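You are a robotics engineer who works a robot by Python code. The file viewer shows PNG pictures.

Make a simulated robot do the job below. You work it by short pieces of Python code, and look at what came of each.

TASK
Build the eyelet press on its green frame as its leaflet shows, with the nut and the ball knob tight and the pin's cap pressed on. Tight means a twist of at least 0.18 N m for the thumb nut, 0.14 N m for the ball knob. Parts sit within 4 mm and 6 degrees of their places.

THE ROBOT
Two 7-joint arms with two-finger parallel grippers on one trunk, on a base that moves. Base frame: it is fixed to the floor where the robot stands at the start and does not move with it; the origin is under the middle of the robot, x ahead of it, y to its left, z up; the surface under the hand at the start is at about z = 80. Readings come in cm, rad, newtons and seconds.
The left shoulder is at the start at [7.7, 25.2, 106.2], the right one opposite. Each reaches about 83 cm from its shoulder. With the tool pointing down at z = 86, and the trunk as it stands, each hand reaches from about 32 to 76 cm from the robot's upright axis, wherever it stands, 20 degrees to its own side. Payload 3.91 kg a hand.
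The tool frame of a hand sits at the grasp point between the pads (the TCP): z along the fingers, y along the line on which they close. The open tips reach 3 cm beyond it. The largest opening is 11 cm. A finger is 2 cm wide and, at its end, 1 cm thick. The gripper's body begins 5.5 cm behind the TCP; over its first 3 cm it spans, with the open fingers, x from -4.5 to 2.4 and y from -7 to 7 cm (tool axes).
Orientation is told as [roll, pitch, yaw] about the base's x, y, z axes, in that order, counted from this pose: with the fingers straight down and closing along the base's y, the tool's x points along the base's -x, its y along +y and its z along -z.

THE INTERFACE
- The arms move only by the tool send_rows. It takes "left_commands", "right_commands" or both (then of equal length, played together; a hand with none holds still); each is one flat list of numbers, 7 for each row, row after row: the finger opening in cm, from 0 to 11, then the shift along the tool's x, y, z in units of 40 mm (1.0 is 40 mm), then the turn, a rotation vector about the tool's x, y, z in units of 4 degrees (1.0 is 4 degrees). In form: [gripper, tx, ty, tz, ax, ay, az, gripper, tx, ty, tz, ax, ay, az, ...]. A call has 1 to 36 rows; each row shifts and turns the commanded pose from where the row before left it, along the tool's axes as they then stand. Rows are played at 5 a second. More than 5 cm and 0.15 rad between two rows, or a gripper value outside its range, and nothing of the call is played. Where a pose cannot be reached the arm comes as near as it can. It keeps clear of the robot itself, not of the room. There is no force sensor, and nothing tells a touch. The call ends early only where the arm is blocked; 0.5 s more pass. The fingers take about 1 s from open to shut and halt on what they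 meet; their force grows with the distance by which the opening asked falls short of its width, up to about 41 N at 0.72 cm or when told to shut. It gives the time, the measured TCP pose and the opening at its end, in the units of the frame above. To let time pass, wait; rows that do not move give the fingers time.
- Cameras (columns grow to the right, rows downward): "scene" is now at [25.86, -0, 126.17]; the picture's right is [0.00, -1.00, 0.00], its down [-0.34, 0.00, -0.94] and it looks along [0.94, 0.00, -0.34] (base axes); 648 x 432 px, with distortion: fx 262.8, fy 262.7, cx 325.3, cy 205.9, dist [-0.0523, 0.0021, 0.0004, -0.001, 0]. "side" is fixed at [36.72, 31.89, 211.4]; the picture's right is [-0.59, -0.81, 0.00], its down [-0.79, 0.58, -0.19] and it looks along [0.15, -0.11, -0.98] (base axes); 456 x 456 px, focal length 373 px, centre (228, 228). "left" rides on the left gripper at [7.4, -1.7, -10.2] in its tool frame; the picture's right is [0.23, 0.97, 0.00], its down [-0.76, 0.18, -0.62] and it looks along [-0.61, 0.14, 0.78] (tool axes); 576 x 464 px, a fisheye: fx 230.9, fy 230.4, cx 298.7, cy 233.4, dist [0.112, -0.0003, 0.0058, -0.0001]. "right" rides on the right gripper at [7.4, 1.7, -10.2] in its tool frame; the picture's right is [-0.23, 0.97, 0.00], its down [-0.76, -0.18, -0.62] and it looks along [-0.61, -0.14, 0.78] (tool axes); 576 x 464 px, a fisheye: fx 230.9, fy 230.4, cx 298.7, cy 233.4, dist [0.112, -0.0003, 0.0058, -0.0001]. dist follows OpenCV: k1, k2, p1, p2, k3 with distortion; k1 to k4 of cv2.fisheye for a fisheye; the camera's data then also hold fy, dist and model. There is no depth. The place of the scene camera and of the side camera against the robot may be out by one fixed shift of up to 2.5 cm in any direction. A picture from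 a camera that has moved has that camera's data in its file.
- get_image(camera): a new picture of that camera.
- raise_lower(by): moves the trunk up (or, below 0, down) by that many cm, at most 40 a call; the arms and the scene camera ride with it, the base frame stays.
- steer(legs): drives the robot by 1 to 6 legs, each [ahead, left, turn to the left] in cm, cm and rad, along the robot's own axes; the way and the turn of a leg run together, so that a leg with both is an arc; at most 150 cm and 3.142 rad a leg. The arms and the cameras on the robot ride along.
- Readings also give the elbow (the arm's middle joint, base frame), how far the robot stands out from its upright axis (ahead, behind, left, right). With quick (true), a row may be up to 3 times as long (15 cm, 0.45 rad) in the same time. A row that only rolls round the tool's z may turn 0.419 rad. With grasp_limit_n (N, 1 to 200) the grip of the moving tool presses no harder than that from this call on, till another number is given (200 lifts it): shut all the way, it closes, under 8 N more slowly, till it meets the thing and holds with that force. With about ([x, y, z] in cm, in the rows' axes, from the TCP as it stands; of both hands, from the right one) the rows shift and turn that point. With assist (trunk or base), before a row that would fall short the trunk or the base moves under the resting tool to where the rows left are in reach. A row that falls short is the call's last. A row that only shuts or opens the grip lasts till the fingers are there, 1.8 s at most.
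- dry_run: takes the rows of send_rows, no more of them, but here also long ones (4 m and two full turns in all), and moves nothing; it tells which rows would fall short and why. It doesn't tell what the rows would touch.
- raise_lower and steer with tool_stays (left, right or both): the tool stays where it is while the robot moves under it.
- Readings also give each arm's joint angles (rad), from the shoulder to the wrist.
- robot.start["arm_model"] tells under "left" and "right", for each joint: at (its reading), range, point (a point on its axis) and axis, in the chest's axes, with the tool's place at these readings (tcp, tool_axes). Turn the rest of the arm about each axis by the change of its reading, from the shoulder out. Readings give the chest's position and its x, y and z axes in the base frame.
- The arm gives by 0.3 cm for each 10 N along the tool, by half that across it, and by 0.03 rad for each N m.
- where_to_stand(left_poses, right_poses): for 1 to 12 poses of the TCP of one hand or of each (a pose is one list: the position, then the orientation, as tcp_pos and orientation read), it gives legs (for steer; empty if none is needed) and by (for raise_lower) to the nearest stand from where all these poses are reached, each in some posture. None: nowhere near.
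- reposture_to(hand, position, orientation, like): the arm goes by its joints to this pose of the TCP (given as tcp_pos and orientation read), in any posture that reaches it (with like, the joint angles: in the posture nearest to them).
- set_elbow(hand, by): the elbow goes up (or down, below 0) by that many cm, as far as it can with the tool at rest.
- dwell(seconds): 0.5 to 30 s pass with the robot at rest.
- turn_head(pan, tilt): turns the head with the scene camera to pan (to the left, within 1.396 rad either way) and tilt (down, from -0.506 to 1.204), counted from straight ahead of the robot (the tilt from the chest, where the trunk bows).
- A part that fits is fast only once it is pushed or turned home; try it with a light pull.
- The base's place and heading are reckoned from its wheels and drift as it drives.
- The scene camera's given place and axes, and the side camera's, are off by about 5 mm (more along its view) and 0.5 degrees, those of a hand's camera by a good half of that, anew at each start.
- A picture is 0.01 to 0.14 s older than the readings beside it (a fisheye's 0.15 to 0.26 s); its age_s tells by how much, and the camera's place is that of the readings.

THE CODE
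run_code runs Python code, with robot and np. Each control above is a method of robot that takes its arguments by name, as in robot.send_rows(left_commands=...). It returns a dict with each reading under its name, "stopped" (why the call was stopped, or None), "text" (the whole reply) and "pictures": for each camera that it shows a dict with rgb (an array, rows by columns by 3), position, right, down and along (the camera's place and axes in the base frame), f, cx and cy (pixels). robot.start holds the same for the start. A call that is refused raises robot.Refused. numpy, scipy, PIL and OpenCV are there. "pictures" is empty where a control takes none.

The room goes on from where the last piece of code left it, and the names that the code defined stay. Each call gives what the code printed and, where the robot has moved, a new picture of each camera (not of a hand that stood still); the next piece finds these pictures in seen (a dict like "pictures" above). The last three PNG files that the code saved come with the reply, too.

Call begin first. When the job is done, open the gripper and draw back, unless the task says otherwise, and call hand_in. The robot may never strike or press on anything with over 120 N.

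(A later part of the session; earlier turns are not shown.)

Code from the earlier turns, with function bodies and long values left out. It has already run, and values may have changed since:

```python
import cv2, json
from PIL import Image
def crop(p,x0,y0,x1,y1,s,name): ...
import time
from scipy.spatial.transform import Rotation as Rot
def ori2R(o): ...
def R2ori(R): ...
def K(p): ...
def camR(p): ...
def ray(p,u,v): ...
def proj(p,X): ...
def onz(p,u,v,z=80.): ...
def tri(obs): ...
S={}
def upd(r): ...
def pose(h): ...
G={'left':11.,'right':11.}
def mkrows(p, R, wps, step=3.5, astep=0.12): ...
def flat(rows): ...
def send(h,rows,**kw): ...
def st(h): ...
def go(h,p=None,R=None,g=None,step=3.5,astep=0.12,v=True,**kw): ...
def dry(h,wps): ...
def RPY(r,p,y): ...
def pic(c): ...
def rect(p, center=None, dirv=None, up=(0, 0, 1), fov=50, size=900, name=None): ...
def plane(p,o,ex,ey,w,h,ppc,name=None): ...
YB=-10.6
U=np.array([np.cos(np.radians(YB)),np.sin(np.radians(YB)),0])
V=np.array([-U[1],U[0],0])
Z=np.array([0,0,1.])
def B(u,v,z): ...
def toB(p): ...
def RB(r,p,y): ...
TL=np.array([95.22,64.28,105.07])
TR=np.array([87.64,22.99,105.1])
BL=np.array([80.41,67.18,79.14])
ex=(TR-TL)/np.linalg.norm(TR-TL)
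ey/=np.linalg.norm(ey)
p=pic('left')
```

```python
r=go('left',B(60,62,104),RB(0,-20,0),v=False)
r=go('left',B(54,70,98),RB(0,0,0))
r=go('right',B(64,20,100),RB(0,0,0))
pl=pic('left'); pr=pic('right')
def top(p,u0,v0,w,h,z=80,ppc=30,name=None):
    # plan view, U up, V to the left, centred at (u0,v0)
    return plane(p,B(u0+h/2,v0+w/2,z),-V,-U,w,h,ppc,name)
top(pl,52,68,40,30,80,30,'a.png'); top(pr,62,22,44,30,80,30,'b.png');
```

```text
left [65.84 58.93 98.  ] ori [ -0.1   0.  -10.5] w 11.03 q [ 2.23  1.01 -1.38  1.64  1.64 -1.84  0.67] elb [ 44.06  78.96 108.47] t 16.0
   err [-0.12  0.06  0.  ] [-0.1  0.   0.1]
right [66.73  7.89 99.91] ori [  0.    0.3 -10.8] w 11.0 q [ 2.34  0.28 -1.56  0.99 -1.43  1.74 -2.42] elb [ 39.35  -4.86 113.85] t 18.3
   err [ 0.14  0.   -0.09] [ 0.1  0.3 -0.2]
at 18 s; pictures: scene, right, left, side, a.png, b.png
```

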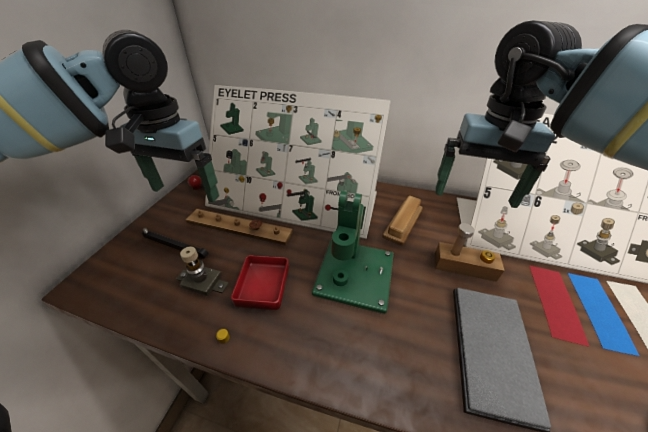

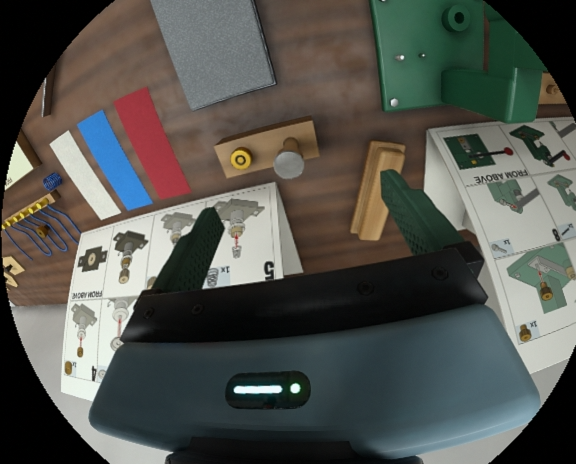

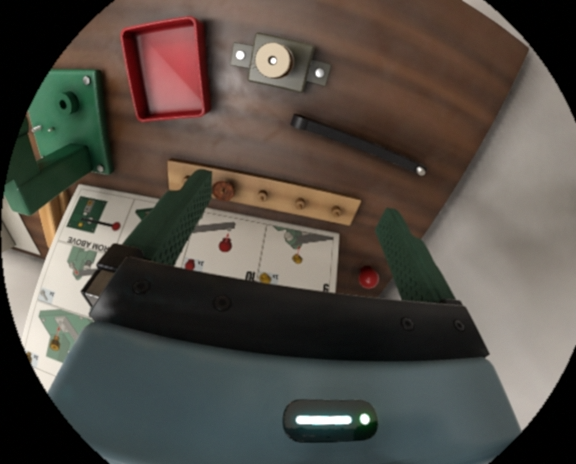

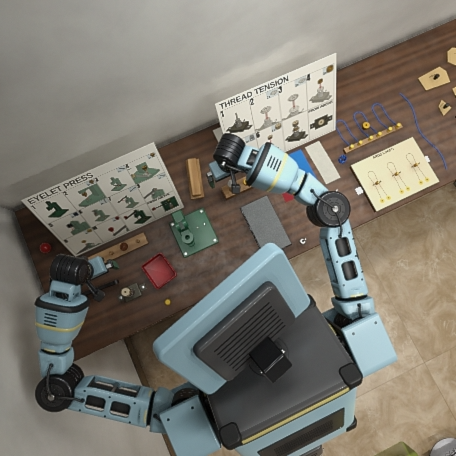

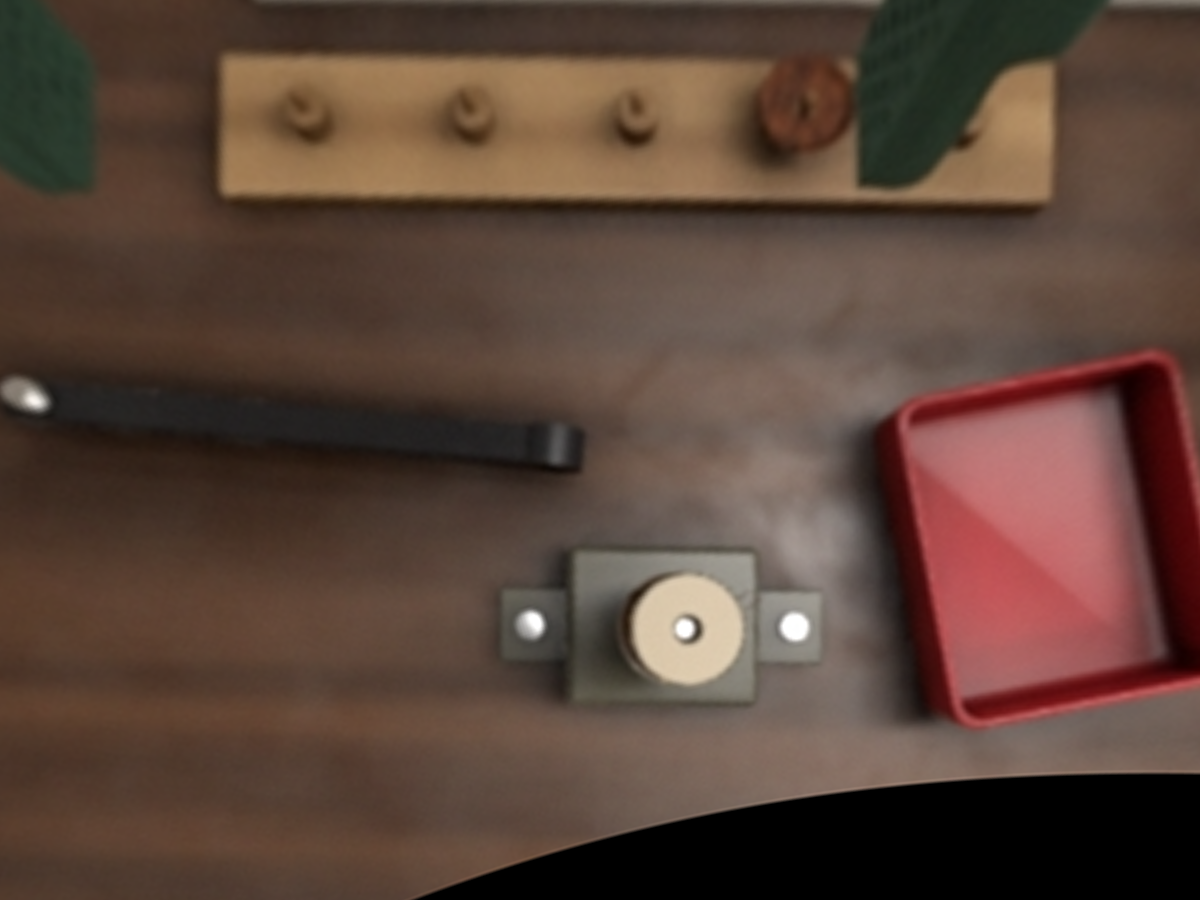

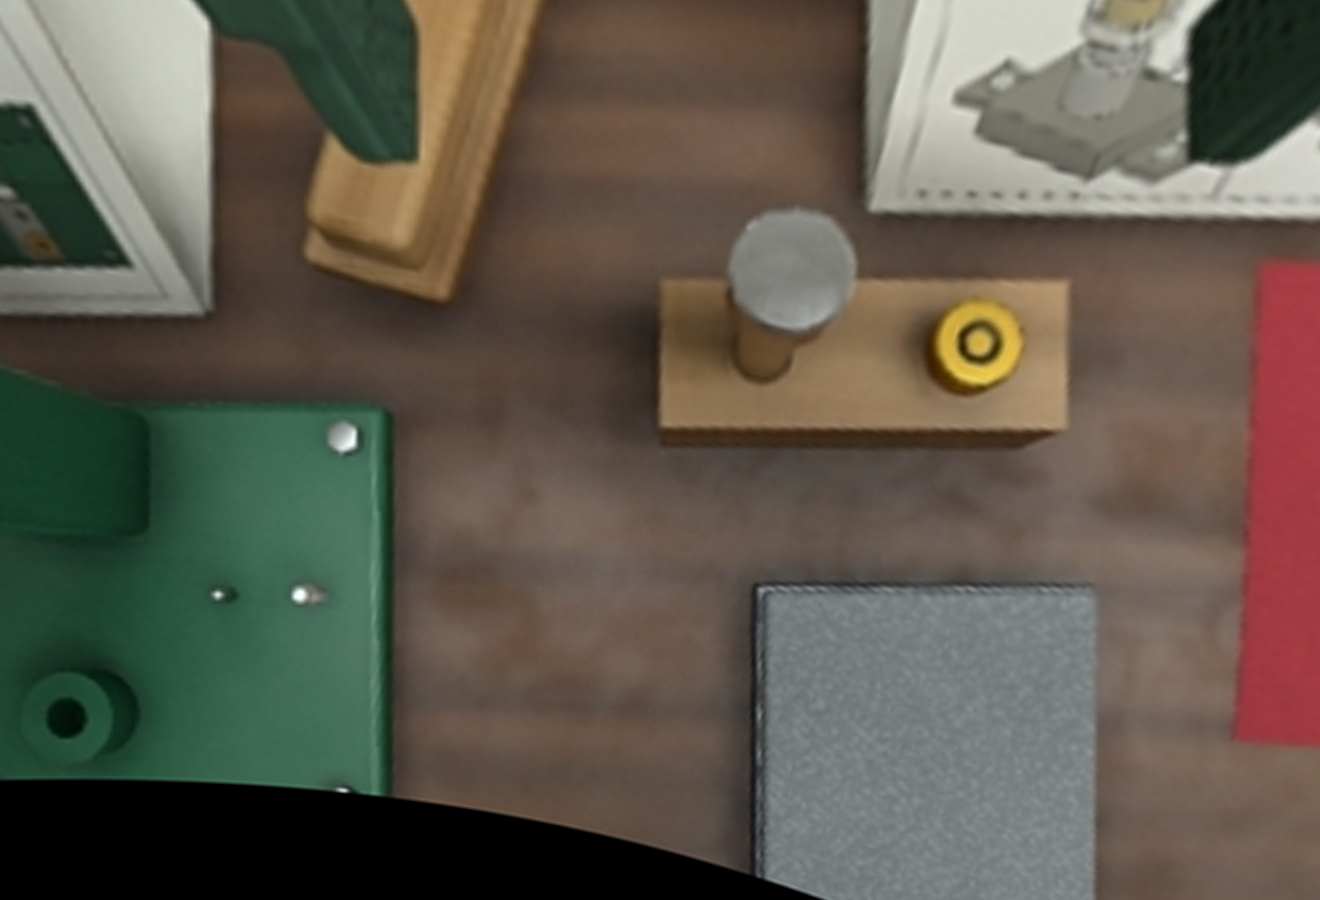

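```python
views={'left':[pl],'right':[pr]}
r=go('right',B(47,-2,95),RB(0,0,0))
pr=pic('right'); views['right'].append(pr)
top(pr,44,-4,36,26,80,36,'a.png');
dry('right',[(B(56,-18,97),RB(0,0,-20))])
```

```text
right [ 45.96 -10.79  94.88] ori [  0.1  -0.2 -10.3] w 11.0 q [ 2.35  1.16 -1.61  1.92 -1.43  1.69 -2.4 ] elb [ 18.72 -24.41 109.81] t 20.5
   err [ 0.13 -0.18 -0.12] [ 0.1 -0.2  0.3]
every row is in reach
at 20 s; pictures: scene, right, side, a.png
```

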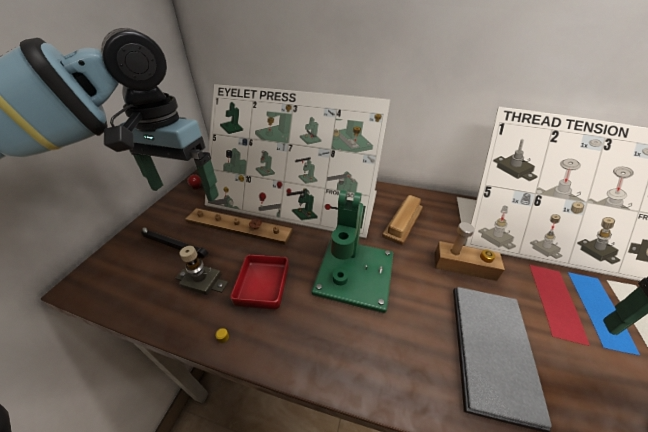

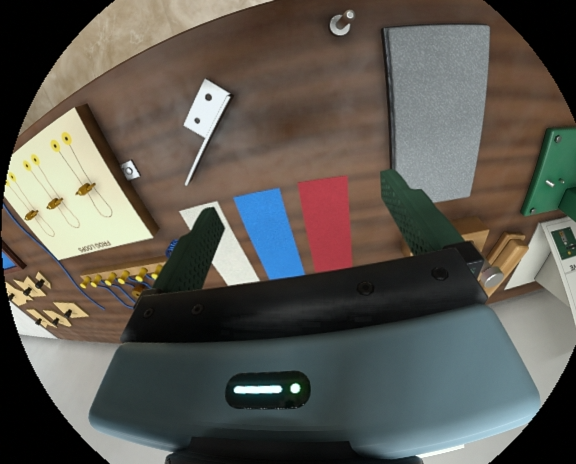

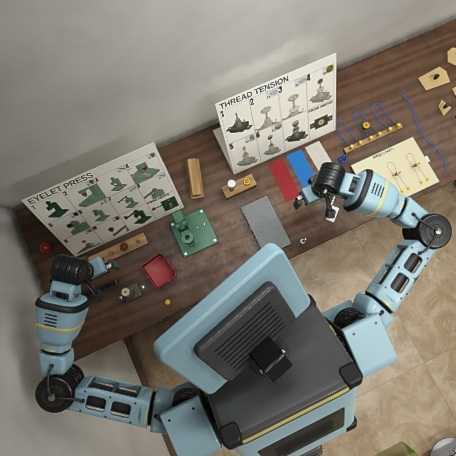

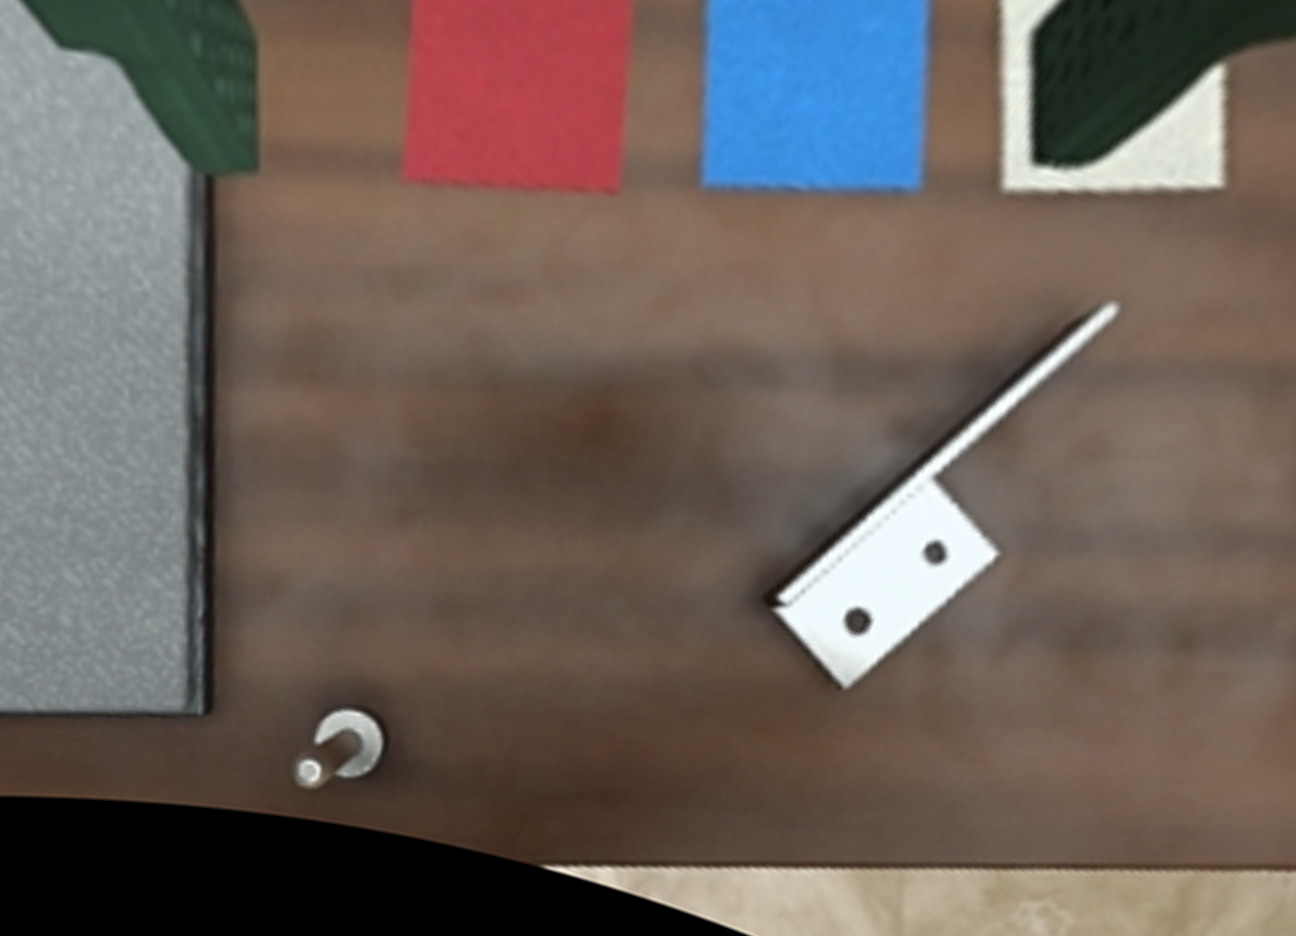

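```python
r=go('right',B(55,-18,96),RB(0,-10,-20))
pr=pic('right'); views['right'].append(pr)
top(pr,53,-26,30,22,80,44,'a.png');
```

```text
right [ 50.43 -27.88  96.26] ori [ -0.2  -9.9 -30.7] w 11.0 q [ 2.3   1.2  -1.56  1.45 -1.63  1.61 -2.56] elb [ 17.42 -24.45 109.26] t 22.1
   err [-0.32 -0.07  0.26] [-0.1  0.2 -0.1]
at 22 s; pictures: scene, right, side, a.png
```

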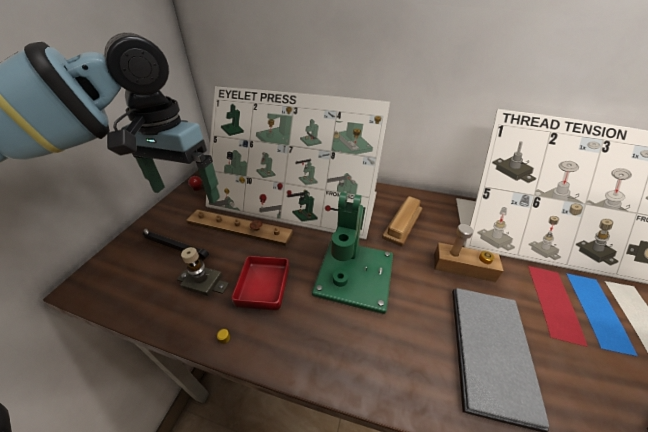

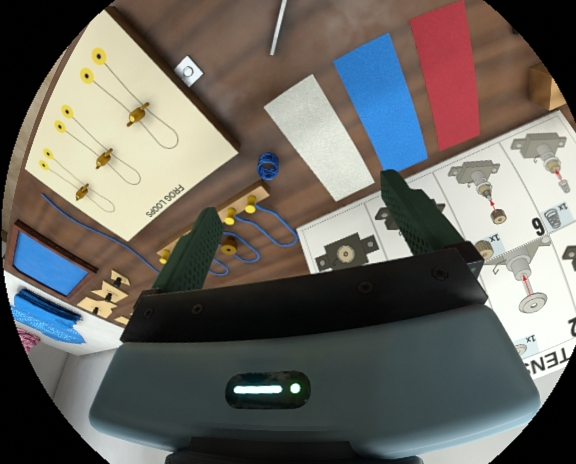

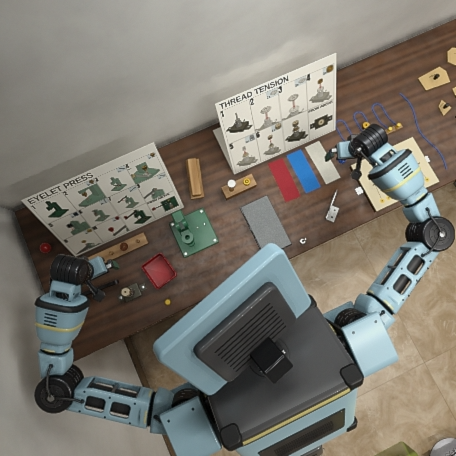

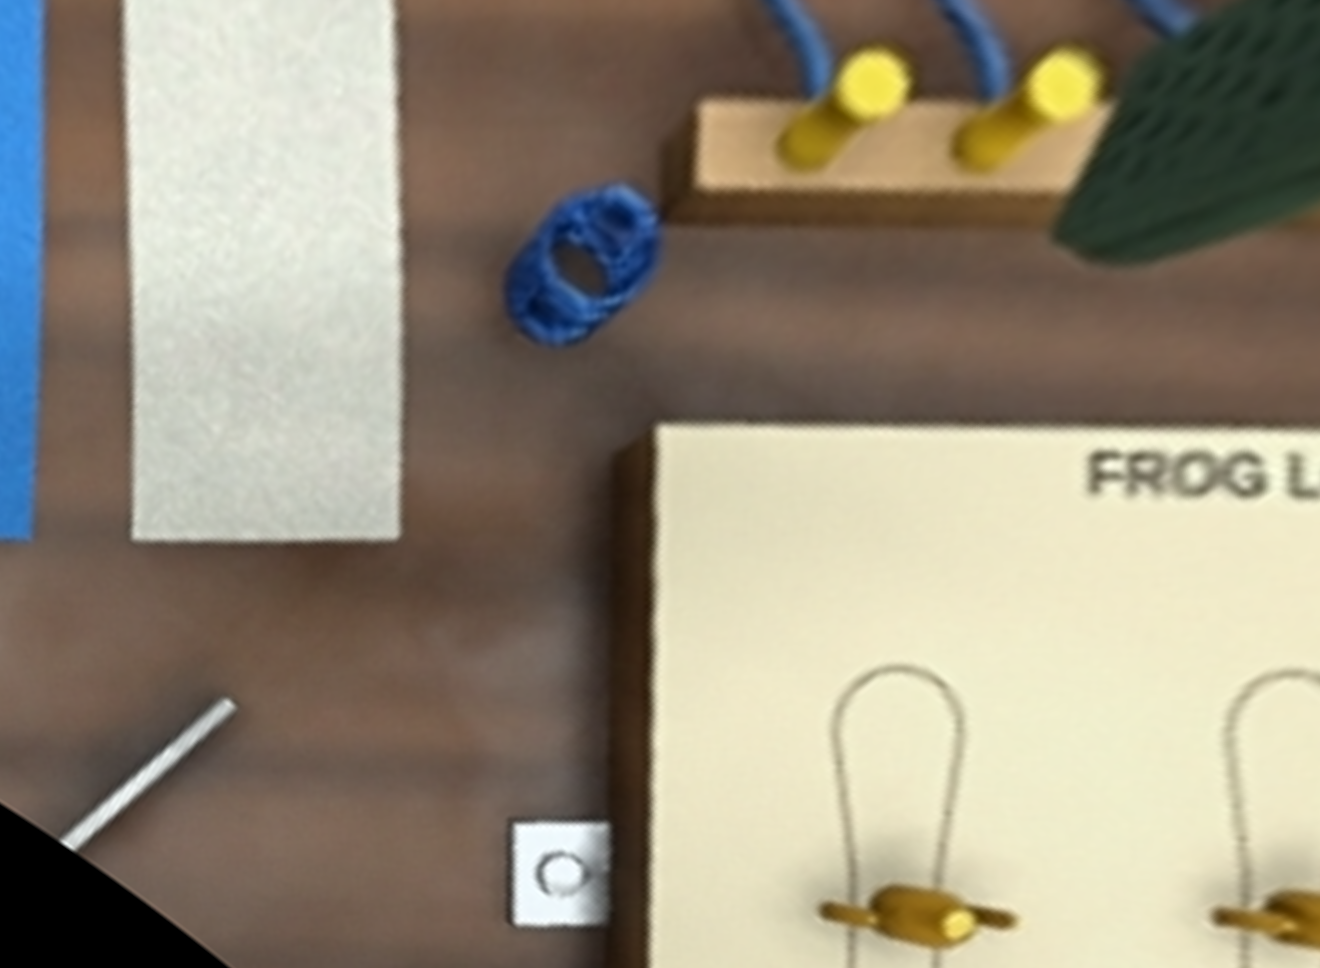

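```python
import os; print(os.cpu_count(), cv2.__version__)
C={h:pose(h) for h in('left','right')}
RES={'left':[],'right':[]}
def integ(p,R,rows):
    for r in rows:
        p=p+R@np.array(r[1:4])*4; R=R@Rot.from_rotvec(np.radians(np.array(r[4:7])*4)).as_matrix()
    return p,R
def resid(h):
    p1,R1=pose(h); p,R=C[h]
    return np.r_[toB(p1-p),toB(np.degrees(Rot.from_matrix(R1@R.T).as_rotvec()))]
def path(h,wps,step=3.5,astep=0.12,v=True,**kw):
    p0,R0_=C[h]; w=[]; g0=G[h]; pp,RR=p0,R0_
    for x in wps:
        x=list(x)+[None]*(3-len(x))
        pp=pp if x[0] is None else np.array(x[0],float); RR=RR if x[1] is None else x[1]; g0=g0 if x[2] is None else x[2]
        w.append((pp,RR,g0))
    rows=mkrows(p0,R0_,w,step,astep)
    r=send(h,rows,**kw)
    C[h]=(pp,RR)
    e=resid(h); RES[h].append(e)
    if r.get('stopped'):
        print(r['text']); print('res',e); C[h]=pose(h); RES[h]=[]
    if v: print(h,'B',toB(S[h+'_tcp_pos']),'res',e,'w',S[h+'_grip_width'],'q',np.array(S[h+'_joint angles']),'t',S['clock'])
    return r
def go(h,p=None,R=None,g=None,**kw): return path(h,[(p,R,g)],**kw)
def dry(h,wps):
    p0,R0_=C[h]; rows=mkrows(p0,R0_,[(p,R,G[h]) for p,R in wps],step=10,astep=0.3)
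    r=robot.dry_run(**{h+'_commands':flat(rows)}); print(r['text']); return r
VW=[]
def snap(h,tag=''):
    p=dict(pic(h)); p['hand']=h; p['C']=C.get(h); p['meas']=pose(h) if h in C else None; p['tag']=tag; p['w']=S.get(h+'_grip_width'); p['id']=len(VW); VW.append(p); return p
go('right',B(50,0,100),RB(0,0,0))
for i in range(8):
    go('right',B(50+(i%2)*2,2*i+2,100),RB(0,0,0))
print(np.mean(RES['right'],0),np.std(RES['right'],0))
```

```text
2 4.12.0
right B [49.94  0.32 99.92] res [-0.06  0.32 -0.08 -0.   -0.17 -0.17] w 11.0 q [ 2.39  1.02 -1.52  1.77 -1.39  1.8  -2.38] t 23.8
right B [49.94  2.22 99.94] res [-0.06  0.22 -0.06  0.11 -0.17 -0.17] w 11.0 q [ 2.38  0.99 -1.51  1.79 -1.38  1.8  -2.32] t 24.6
right B [ 52.11   4.16 100.16] res [ 0.11  0.16  0.16  0.11 -0.17 -0.29] w 11.0 q [ 2.37  0.9  -1.51  1.71 -1.39  1.79 -2.32] t 25.4
right B [50.31  6.11 99.89] res [ 0.31  0.11 -0.11 -0.   -0.17 -0.29] w 11.0 q [ 2.37  0.9  -1.5   1.8  -1.37  1.78 -2.23] t 26.1
right B [ 52.06   8.23 100.04] res [ 0.06  0.23  0.04 -0.   -0.06 -0.29] w 11.0 q [ 2.36  0.82 -1.5   1.72 -1.38  1.78 -2.23] t 26.7
right B [ 49.96  10.09 100.  ] res [-0.04  0.09  0.   -0.   -0.29 -0.29] w 11.0 q [ 2.36  0.82 -1.5   1.81 -1.36  1.76 -2.13] t 27.3
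right B [52.18 12.05 99.93] res [ 0.18  0.05 -0.07 -0.11  0.   -0.17] w 11.0 q [ 2.35  0.74 -1.5   1.72 -1.37  1.76 -2.15] t 28.0
right B [50.12 13.93 99.84] res [ 0.12 -0.07 -0.16  0.11 -0.23 -0.34] w 11.0 q [ 2.35  0.73 -1.49  1.8  -1.36  1.75 -2.06] t 28.7
right B [52.07 16.26 99.87] res [ 0.07  0.26 -0.13  0.06  0.06 -0.23] w 11.0 q [ 2.35  0.64 -1.51  1.7  -1.37  1.74 -2.07] t 29.5
[ 0.08  0.15 -0.05  0.03 -0.13 -0.25] [0.12 0.11 0.09 0.07 0.1  0.06]
at 30 s; pictures: scene, right, side
```

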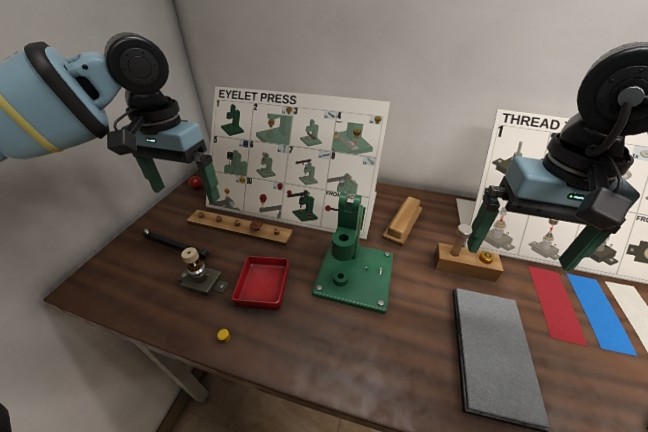

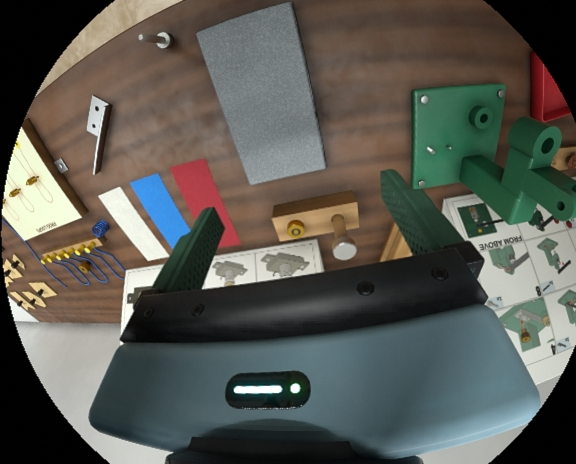

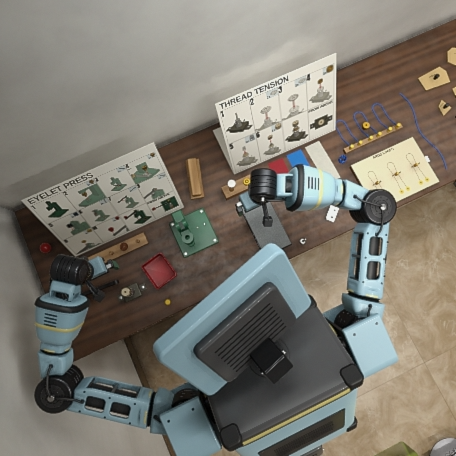

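```python
def fixC(h,n=None):
    e=np.mean(RES[h][-n:] if n else RES[h],0); p,R=C[h]
    C[h]=(p+B(*e[:3]),Rot.from_rotvec(np.radians(B(*e[3:]))).as_matrix()@R); RES[h]=[x-e for x in RES[h]]; print('fix',h,e,len(RES[h]))
fixC('right')
def look(h,p,R,tag='',**kw):
    go(h,p,R,**kw); upd(robot.dwell(seconds=0.5)); return snap(h,tag)
def montage(ims,name,cols=3):
    ims=[i['rgb'] if isinstance(i,dict) else i for i in ims]
    while len(ims)%cols: ims.append(np.zeros_like(ims[0]))
    Image.fromarray(np.vstack([np.hstack(ims[i:i+cols]) for i in range(0,len(ims),cols)])).save(name)
for p,R in [(B(52,24,96),RB(0,0,0)),(B(50,28,93),RB(0,-10,35)),(B(45,36,93),RB(0,-10,0)),(B(45,42,96),RB(0,-35,0)),(B(46,46,100),RB(0,0,-40)),(B(55,38,104),RB(0,0,0))]:
    look('right',p,R,'frame')
montage(VW,'a.png')
```

```text
fix right [ 0.08  0.15 -0.05  0.03 -0.13 -0.25] 9
right B [52.1  24.08 96.02] res [ 0.1   0.08  0.02  0.11 -0.17  0.12] w 11.0 q [ 2.28  0.45 -1.53  1.65 -1.42  1.66 -1.95] t 30.7
right B [50.06 28.05 93.12] res [ 0.06  0.05  0.12 -0.2  -0.1   0.14] w 11.0 q [ 2.22  0.45 -1.54  1.84 -1.59  1.5  -2.38] t 33.0
right B [44.83 35.92 93.26] res [-0.17 -0.08  0.26  0.06 -0.08  0.12] w 11.0 q [ 2.26  0.19 -1.55  1.84 -1.61  1.59 -1.51] t 35.2
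right B [44.86 41.97 96.22] res [-0.14 -0.03  0.22  0.19  0.05  0.02] w 11.0 q [ 2.39 -0.01 -1.62  1.89 -1.93  1.62 -1.26] t 37.0
right B [ 45.9   45.94 100.2 ] res [-0.1  -0.06  0.2  -0.24 -0.02  0.01] w 11.0 q [ 2.33 -0.15 -1.44  1.29 -1.4   1.73 -1.  ] t 39.5
right B [ 54.92  37.96 103.99] res [-0.08 -0.04 -0.01  0.17  0.12  0.69] w 11.0 q [ 2.39 -0.02 -1.44  1.09 -1.39  1.8  -2.02] t 41.6
at 42 s; pictures: scene, right, side, a.png
```

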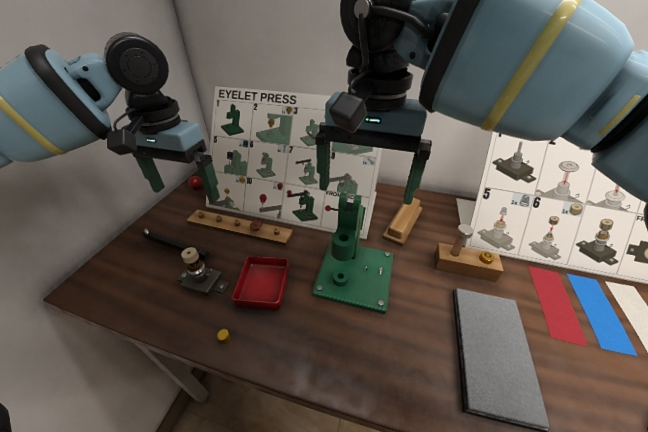

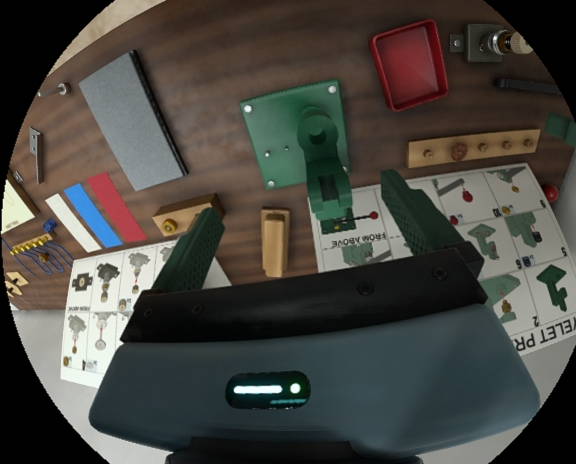

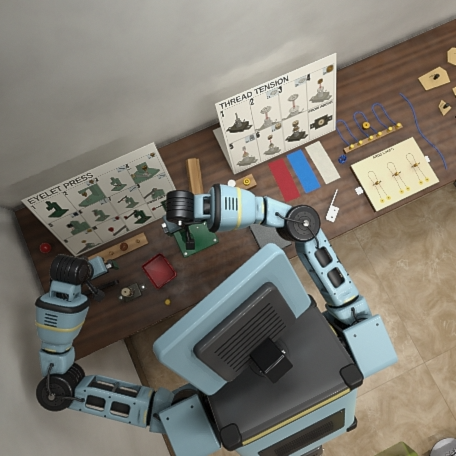

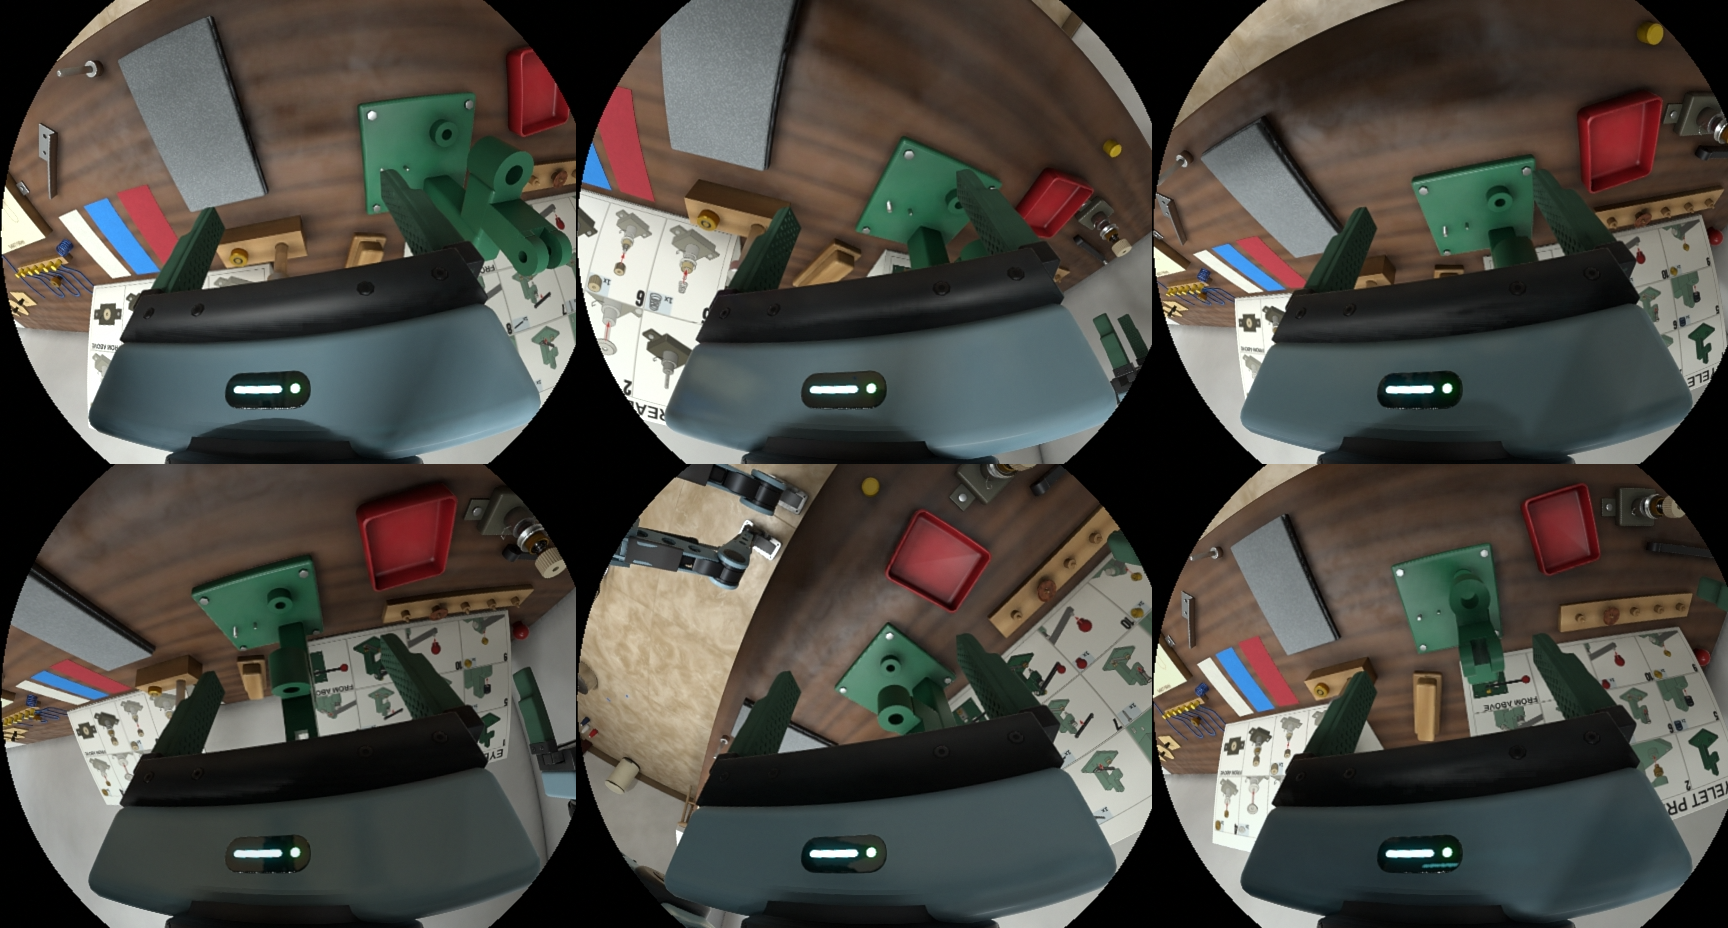

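```python
n0=len(VW)
for p,R in [(B(63,39,104),RB(0,0,0)),(B(60,42,104),RB(0,0,-90)),(B(56,29,103),RB(0,0,-90)),(B(56,28,103),RB(0,0,-150)),(B(56,28,103),RB(0,0,-45)),(B(57,29,101),RB(0,0,40)),(B(57,28,96),RB(15,0,0)),(B(56,28,91),RB(35,0,0))]:
    look('right',p,R,'frame')
montage(VW[n0:],'a.png')
```

```text
right B [ 59.8   38.59 104.01] res [-3.2  -0.41  0.01  0.23  0.12  0.29] w 11.0 q [ 2.4  -0.18 -1.47  0.69 -1.44  1.8  -2.27] t 42.9
right B [ 57.68  40.89 103.99] res [-2.32 -1.11 -0.01 -0.09 -0.14 24.51] w 11.0 q [ 2.35 -0.2  -1.35  0.78 -1.54  1.85 -1.02] t 45.8
right B [ 59.66  27.24 103.08] res [ 3.66 -1.76  0.08  0.11 -0.21 24.85] w 11.0 q [ 2.37  0.2  -1.46  1.13 -1.43  1.81 -1.06] t 47.6
right B [ 59.9   26.53 103.01] res [ 3.9  -1.47  0.01 -0.08  0.   24.81] w 11.0 q [ 2.38  0.21 -1.49  1.12 -1.4   1.79 -0.03] t 50.3
right B [ 59.95  26.35 103.24] res [ 3.95 -1.65  0.24  0.08 -0.19 24.89] w 11.0 q [ 2.36  0.22 -1.44  1.13 -1.45  1.82 -1.86] t 54.3
right B [ 60.12  27.44 101.52] res [ 3.12 -1.56  0.52  0.08 -0.    6.12] w 11.0 q [ 2.28  0.17 -1.32  1.11 -1.57  1.88 -3.01] t 57.4
right B [60.29 26.33 96.61] res [ 3.29 -1.67  0.61  0.2  -0.22  6.19] w 11.0 q [ 2.13  0.34 -1.28  1.26 -1.48  1.65 -2.33] t 59.6
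right B [59.39 26.26 91.46] res [ 3.39 -1.74  0.46  0.06  0.    6.3 ] w 11.0 q [ 1.9   0.47 -1.16  1.37 -1.38  1.42 -2.42] t 61.1
at 62 s; pictures: scene, right, side, a.png
```

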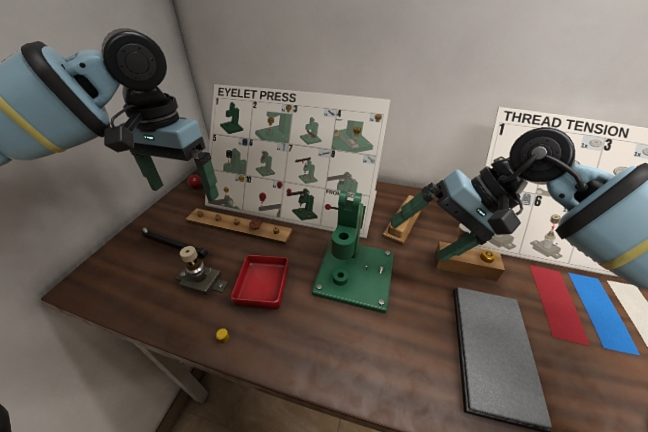

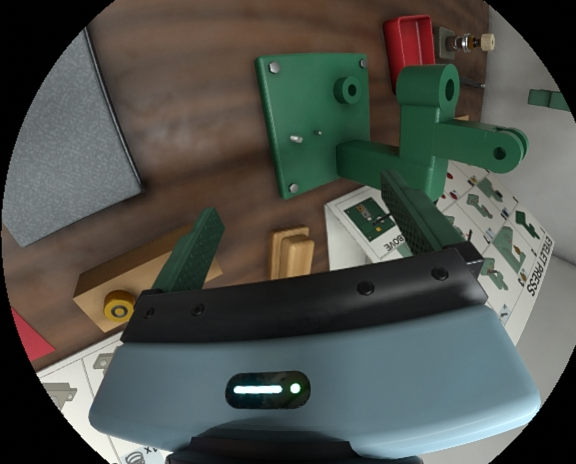

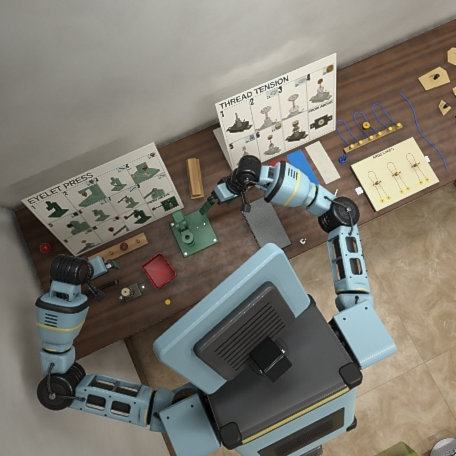

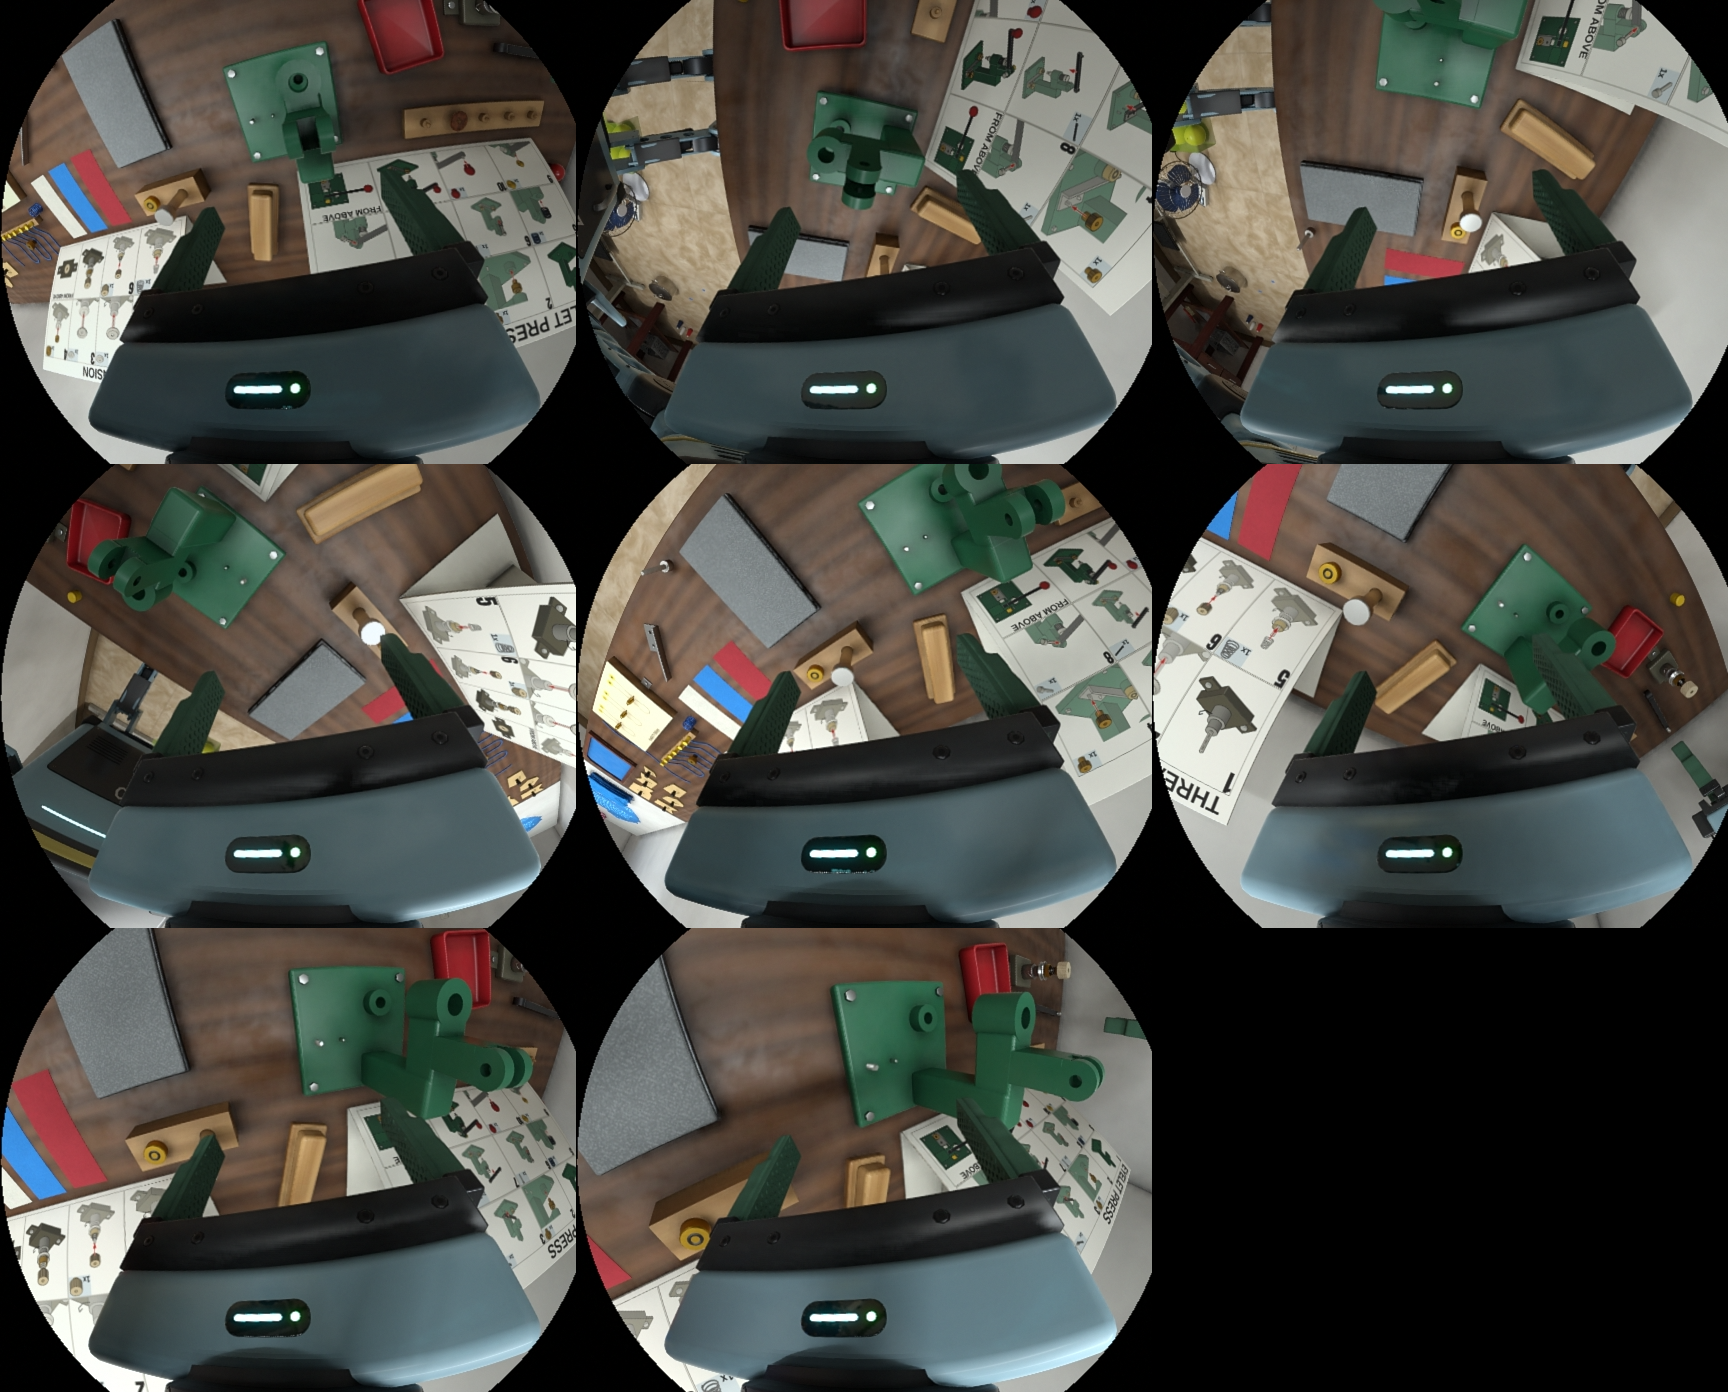

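```python
class Abort(Exception): pass
def sync(h): C[h]=pose(h); RES[h]=[]
def path(h,wps,step=3.5,astep=0.12,v=True,check=True,tol=0.7,atol=2.0,**kw):
    p0,R0_=C[h]; w=[]; g0=G[h]; pp,RR=p0,R0_
    for x in wps:
        x=list(x)+[None]*(3-len(x))
        pp=pp if x[0] is None else np.array(x[0],float); RR=RR if x[1] is None else x[1]; g0=g0 if x[2] is None else x[2]
        w.append((pp,RR,g0))
    rows=mkrows(p0,R0_,w,step,astep)
    if check and 'assist' not in kw:
        rr=rows if len(rows)<=36 else mkrows(p0,R0_,w,step*3,astep*3)
        if len(rr)<=36:
            t=robot.dry_run(**{h+'_commands':flat(rr)})['text']
            if 'every row is in reach' not in t: print(t); raise Abort('dry')
    r=None; pc,Rc=p0,R0_
    for i in range(0,len(rows),36):
        ch=rows[i:i+36]
        r=upd(robot.send_rows(**{h+'_commands':flat(ch)},**kw)); S['last']=r['text']
        pc,Rc=integ(pc,Rc,ch); C[h]=(pc,Rc); G[h]=ch[-1][0]
        e=resid(h); RES[h].append(e)
        if r.get('stopped') or np.linalg.norm(e[:3])>tol or np.linalg.norm(e[3:])>atol or 'short' in r['text']:
            print(r['text']); print('res',e); sync(h); raise Abort('fell short / stopped')
    C[h]=(pp,RR)
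    if v: print(h,'B',toB(S[h+'_tcp_pos']),'res',e,'w',S[h+'_grip_width'],'q',np.array(S[h+'_joint angles']),'t',S['clock'])
    return r
for v_ in VW[n0:]: v_['C']=None
sync('right')
go('right',C['right'][0]+7*Z)
look('right',B(58,22,98),RB(0,0,0),'ram')
a=top(views['right'][0],62,18,20,14,80,40); b=top(VW[-1],62,18,20,14,80,40)
print(S['last'])
crop(pic('scene'),400,190,540,300,6,'a.png')
```

```text
right B [59.3  26.17 98.69] res [-0.1  -0.11  0.2   0.    0.    0.  ] w 11.0 q [ 2.01  0.45 -1.11  1.34 -1.32  1.52 -2.37] t 62.5
right B [57.84 22.02 98.12] res [-0.16  0.02  0.12 -0.34 -0.12  0.34] w 11.0 q [ 2.22  0.39 -1.39  1.39 -1.53  1.8  -2.15] t 64.1
clock: 64.1
left_tcp_pos: [65.85, 58.97, 97.97]
left_orientation: [0.0, -0.002, -0.183]
left_grip_width: 11.03
left_joint angles: [2.173, 1.007, -1.319, 1.644, 1.616, -1.857, 0.667]
left_elbow: [44.29, 79.02, 108.45]
right_tcp_pos: [60.9, 11.01, 98.12]
right_orientation: [-0.006, -0.002, -0.179]
right_grip_width: 11.0
right_joint angles: [2.22, 0.391, -1.389, 1.389, -1.531, 1.801, -2.15]
right_elbow: [37.88, -8.26, 110.25]
right joints allow a turn about the tool's z of: [5.061, -0.698]
trunk travel left (down, up): [-32.6, 18.8]
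robot x, y, heading: [6.44, 34.03, -0.201]
stands out: [62.9, 31.1, 59.0, 42.4]
chest position: [12.37, 32.62, 107.71]
chest axes: [[0.8313, -0.1684, -0.5297], [0.1985, 0.9801, -0.0002], [0.5192, -0.105, 0.8482]]
head pan, tilt: [0.279, 0.686]
at 65 s; pictures: scene, right, side, a.png
```

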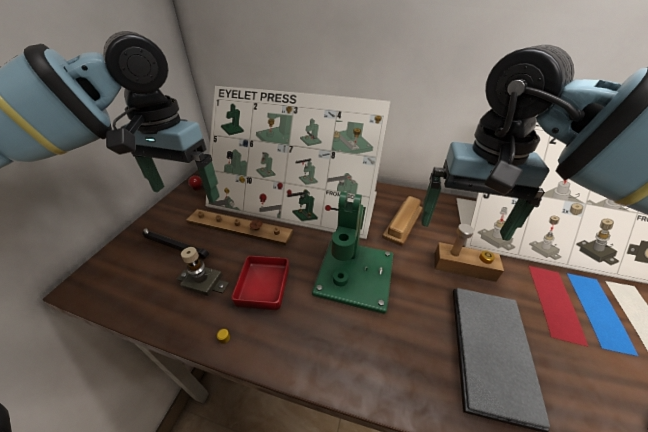

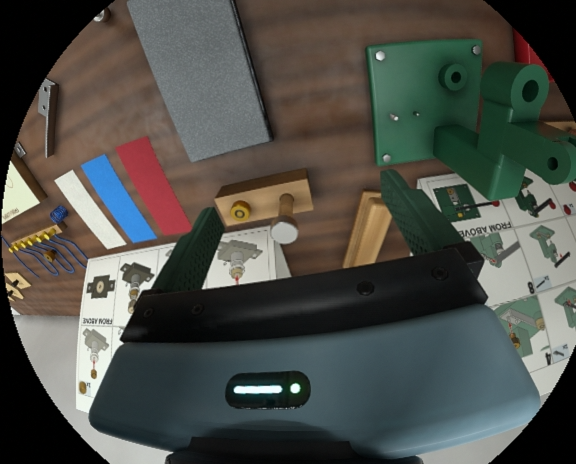

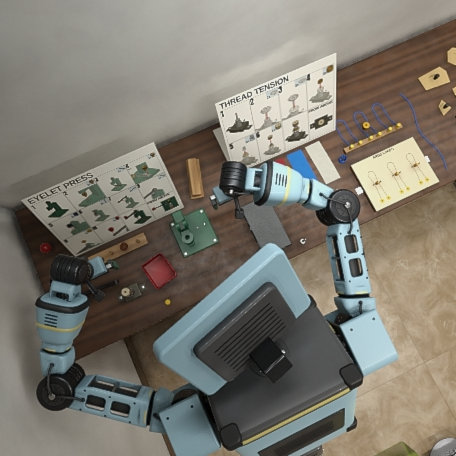

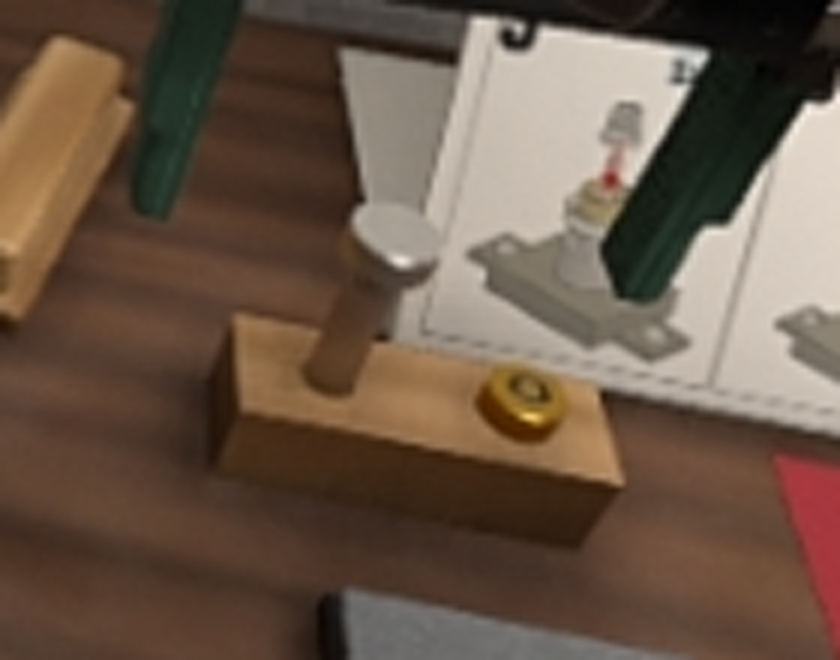

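```python
from scipy.optimize import least_squares
import scipy.sparse as sp
def Ttc_nom(p):
    pt,Rt=p['meas']; return Rt.T@(np.array(p['position'])-pt), Rt.T@camR(p).T
for v_ in VW[:3]+VW[-2:]:
    t,Rm=Ttc_nom(v_); print(np.round(t,3).tolist(),np.round(Rm.T,4).tolist())
def gmask(h,w=11):
    m=np.zeros((464,576),np.uint8); cv2.circle(m,(299,233),285,255,-1)
    if h=='right':
        poly=[(80,464),(80,400),(112,335),(128,283),(150,283),(198,200),(225,200),(232,225),(215,275),(418,245),(375,205),(375,165),(400,163),(458,232),(480,236),(495,300),(548,400),(548,464)]
    else:
        poly=[(35,464),(40,390),(85,318),(72,290),(98,245),(125,236),(190,166),(216,163),(220,205),(184,258),(394,282),(368,230),(378,202),(404,202),(460,292),(475,296),(498,355),(530,430),(530,464)]
    cv2.fillPoly(m,[np.array(poly,np.int32)],0); m[:3]=0; m[:,:3]=0; m[:,-3:]=0
    return m
GM={h:gmask(h) for h in('left','right')}
sift=cv2.SIFT_create(contrastThreshold=0.02)
PL=[(B(80,90,80),-V,-U,110,48,12),(TL-2*ex-2*ey,ex,ey,46,34,12),(B(84.5,16,105),-V,-0.5*U-0.866*Z,46,33,12)]
def feats(p):
    out=[]
    for (o,e1,e2,w,h,ppc) in PL:
        im=plane(p,o,e1,e2,w,h,ppc); q=dict(p); q['rgb']=GM[p['hand']]; m=plane(q,o,e1,e2,w,h,ppc)
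        m=cv2.erode((m>200).astype(np.uint8)*255,np.ones((9,9)))
        k,d=sift.detectAndCompute(cv2.cvtColor(im,cv2.COLOR_RGB2GRAY),m)
        if not k: out.append(None); continue
        xy=np.array([x.pt for x in k])/ppc; X=o+xy[:,:1]*e1+xy[:,1:]*e2
        out.append((xy,d,proj(p,X),np.array([x.size for x in k])/ppc,X))
    return out
t0=time.time()
for v_ in VW: v_['F']=feats(v_)
print(time.time()-t0,[[0 if f is None else len(f[0]) for f in v_['F']] for v_ in VW])
m=VW[0]['rgb'].copy(); m[GM['right']==0]//=3; m2=views['left'][0]['rgb'].copy(); m2[GM['left']==0]//=3
montage([m,m2],'a.png',2)
```

```text
[7.296, 1.695, -10.279] [[-0.2272, 0.9738, 0.0009], [-0.7624, -0.1772, -0.6222], [-0.6059, -0.142, 0.7828]]
[7.447, 1.731, -10.288] [[-0.2291, 0.9734, 0.0003], [-0.7604, -0.1786, -0.6243], [-0.6077, -0.1432, 0.7812]]
[7.424, 1.814, -10.182] [[-0.2259, 0.9742, 0.0003], [-0.7631, -0.1766, -0.6217], [-0.6057, -0.1408, 0.7832]]
[7.46, 1.763, -10.44] [[-0.2248, 0.9744, 0.0003], [-0.7619, -0.1757, -0.6233], [-0.6073, -0.1404, 0.782]]
[7.303, 1.734, -10.212] [[-0.2281, 0.9737, -0.0018], [-0.7607, -0.1793, -0.6238], [-0.6077, -0.1409, 0.7816]]
14.564344882965088 [[548, 243, 111], [494, 9, 535], [427, 318, 92], [518, 467, 298], [414, 498, 0], [916, 609, 327], [1003, 685, 508], [695, 594, 2], [600, 202, 42], [610, 18, 497], [935, 562, 105], [805, 80, 575], [889, 543, 318], [450, 517, 40], [722, 428, 317]]
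at 65 s; pictures: a.png
```

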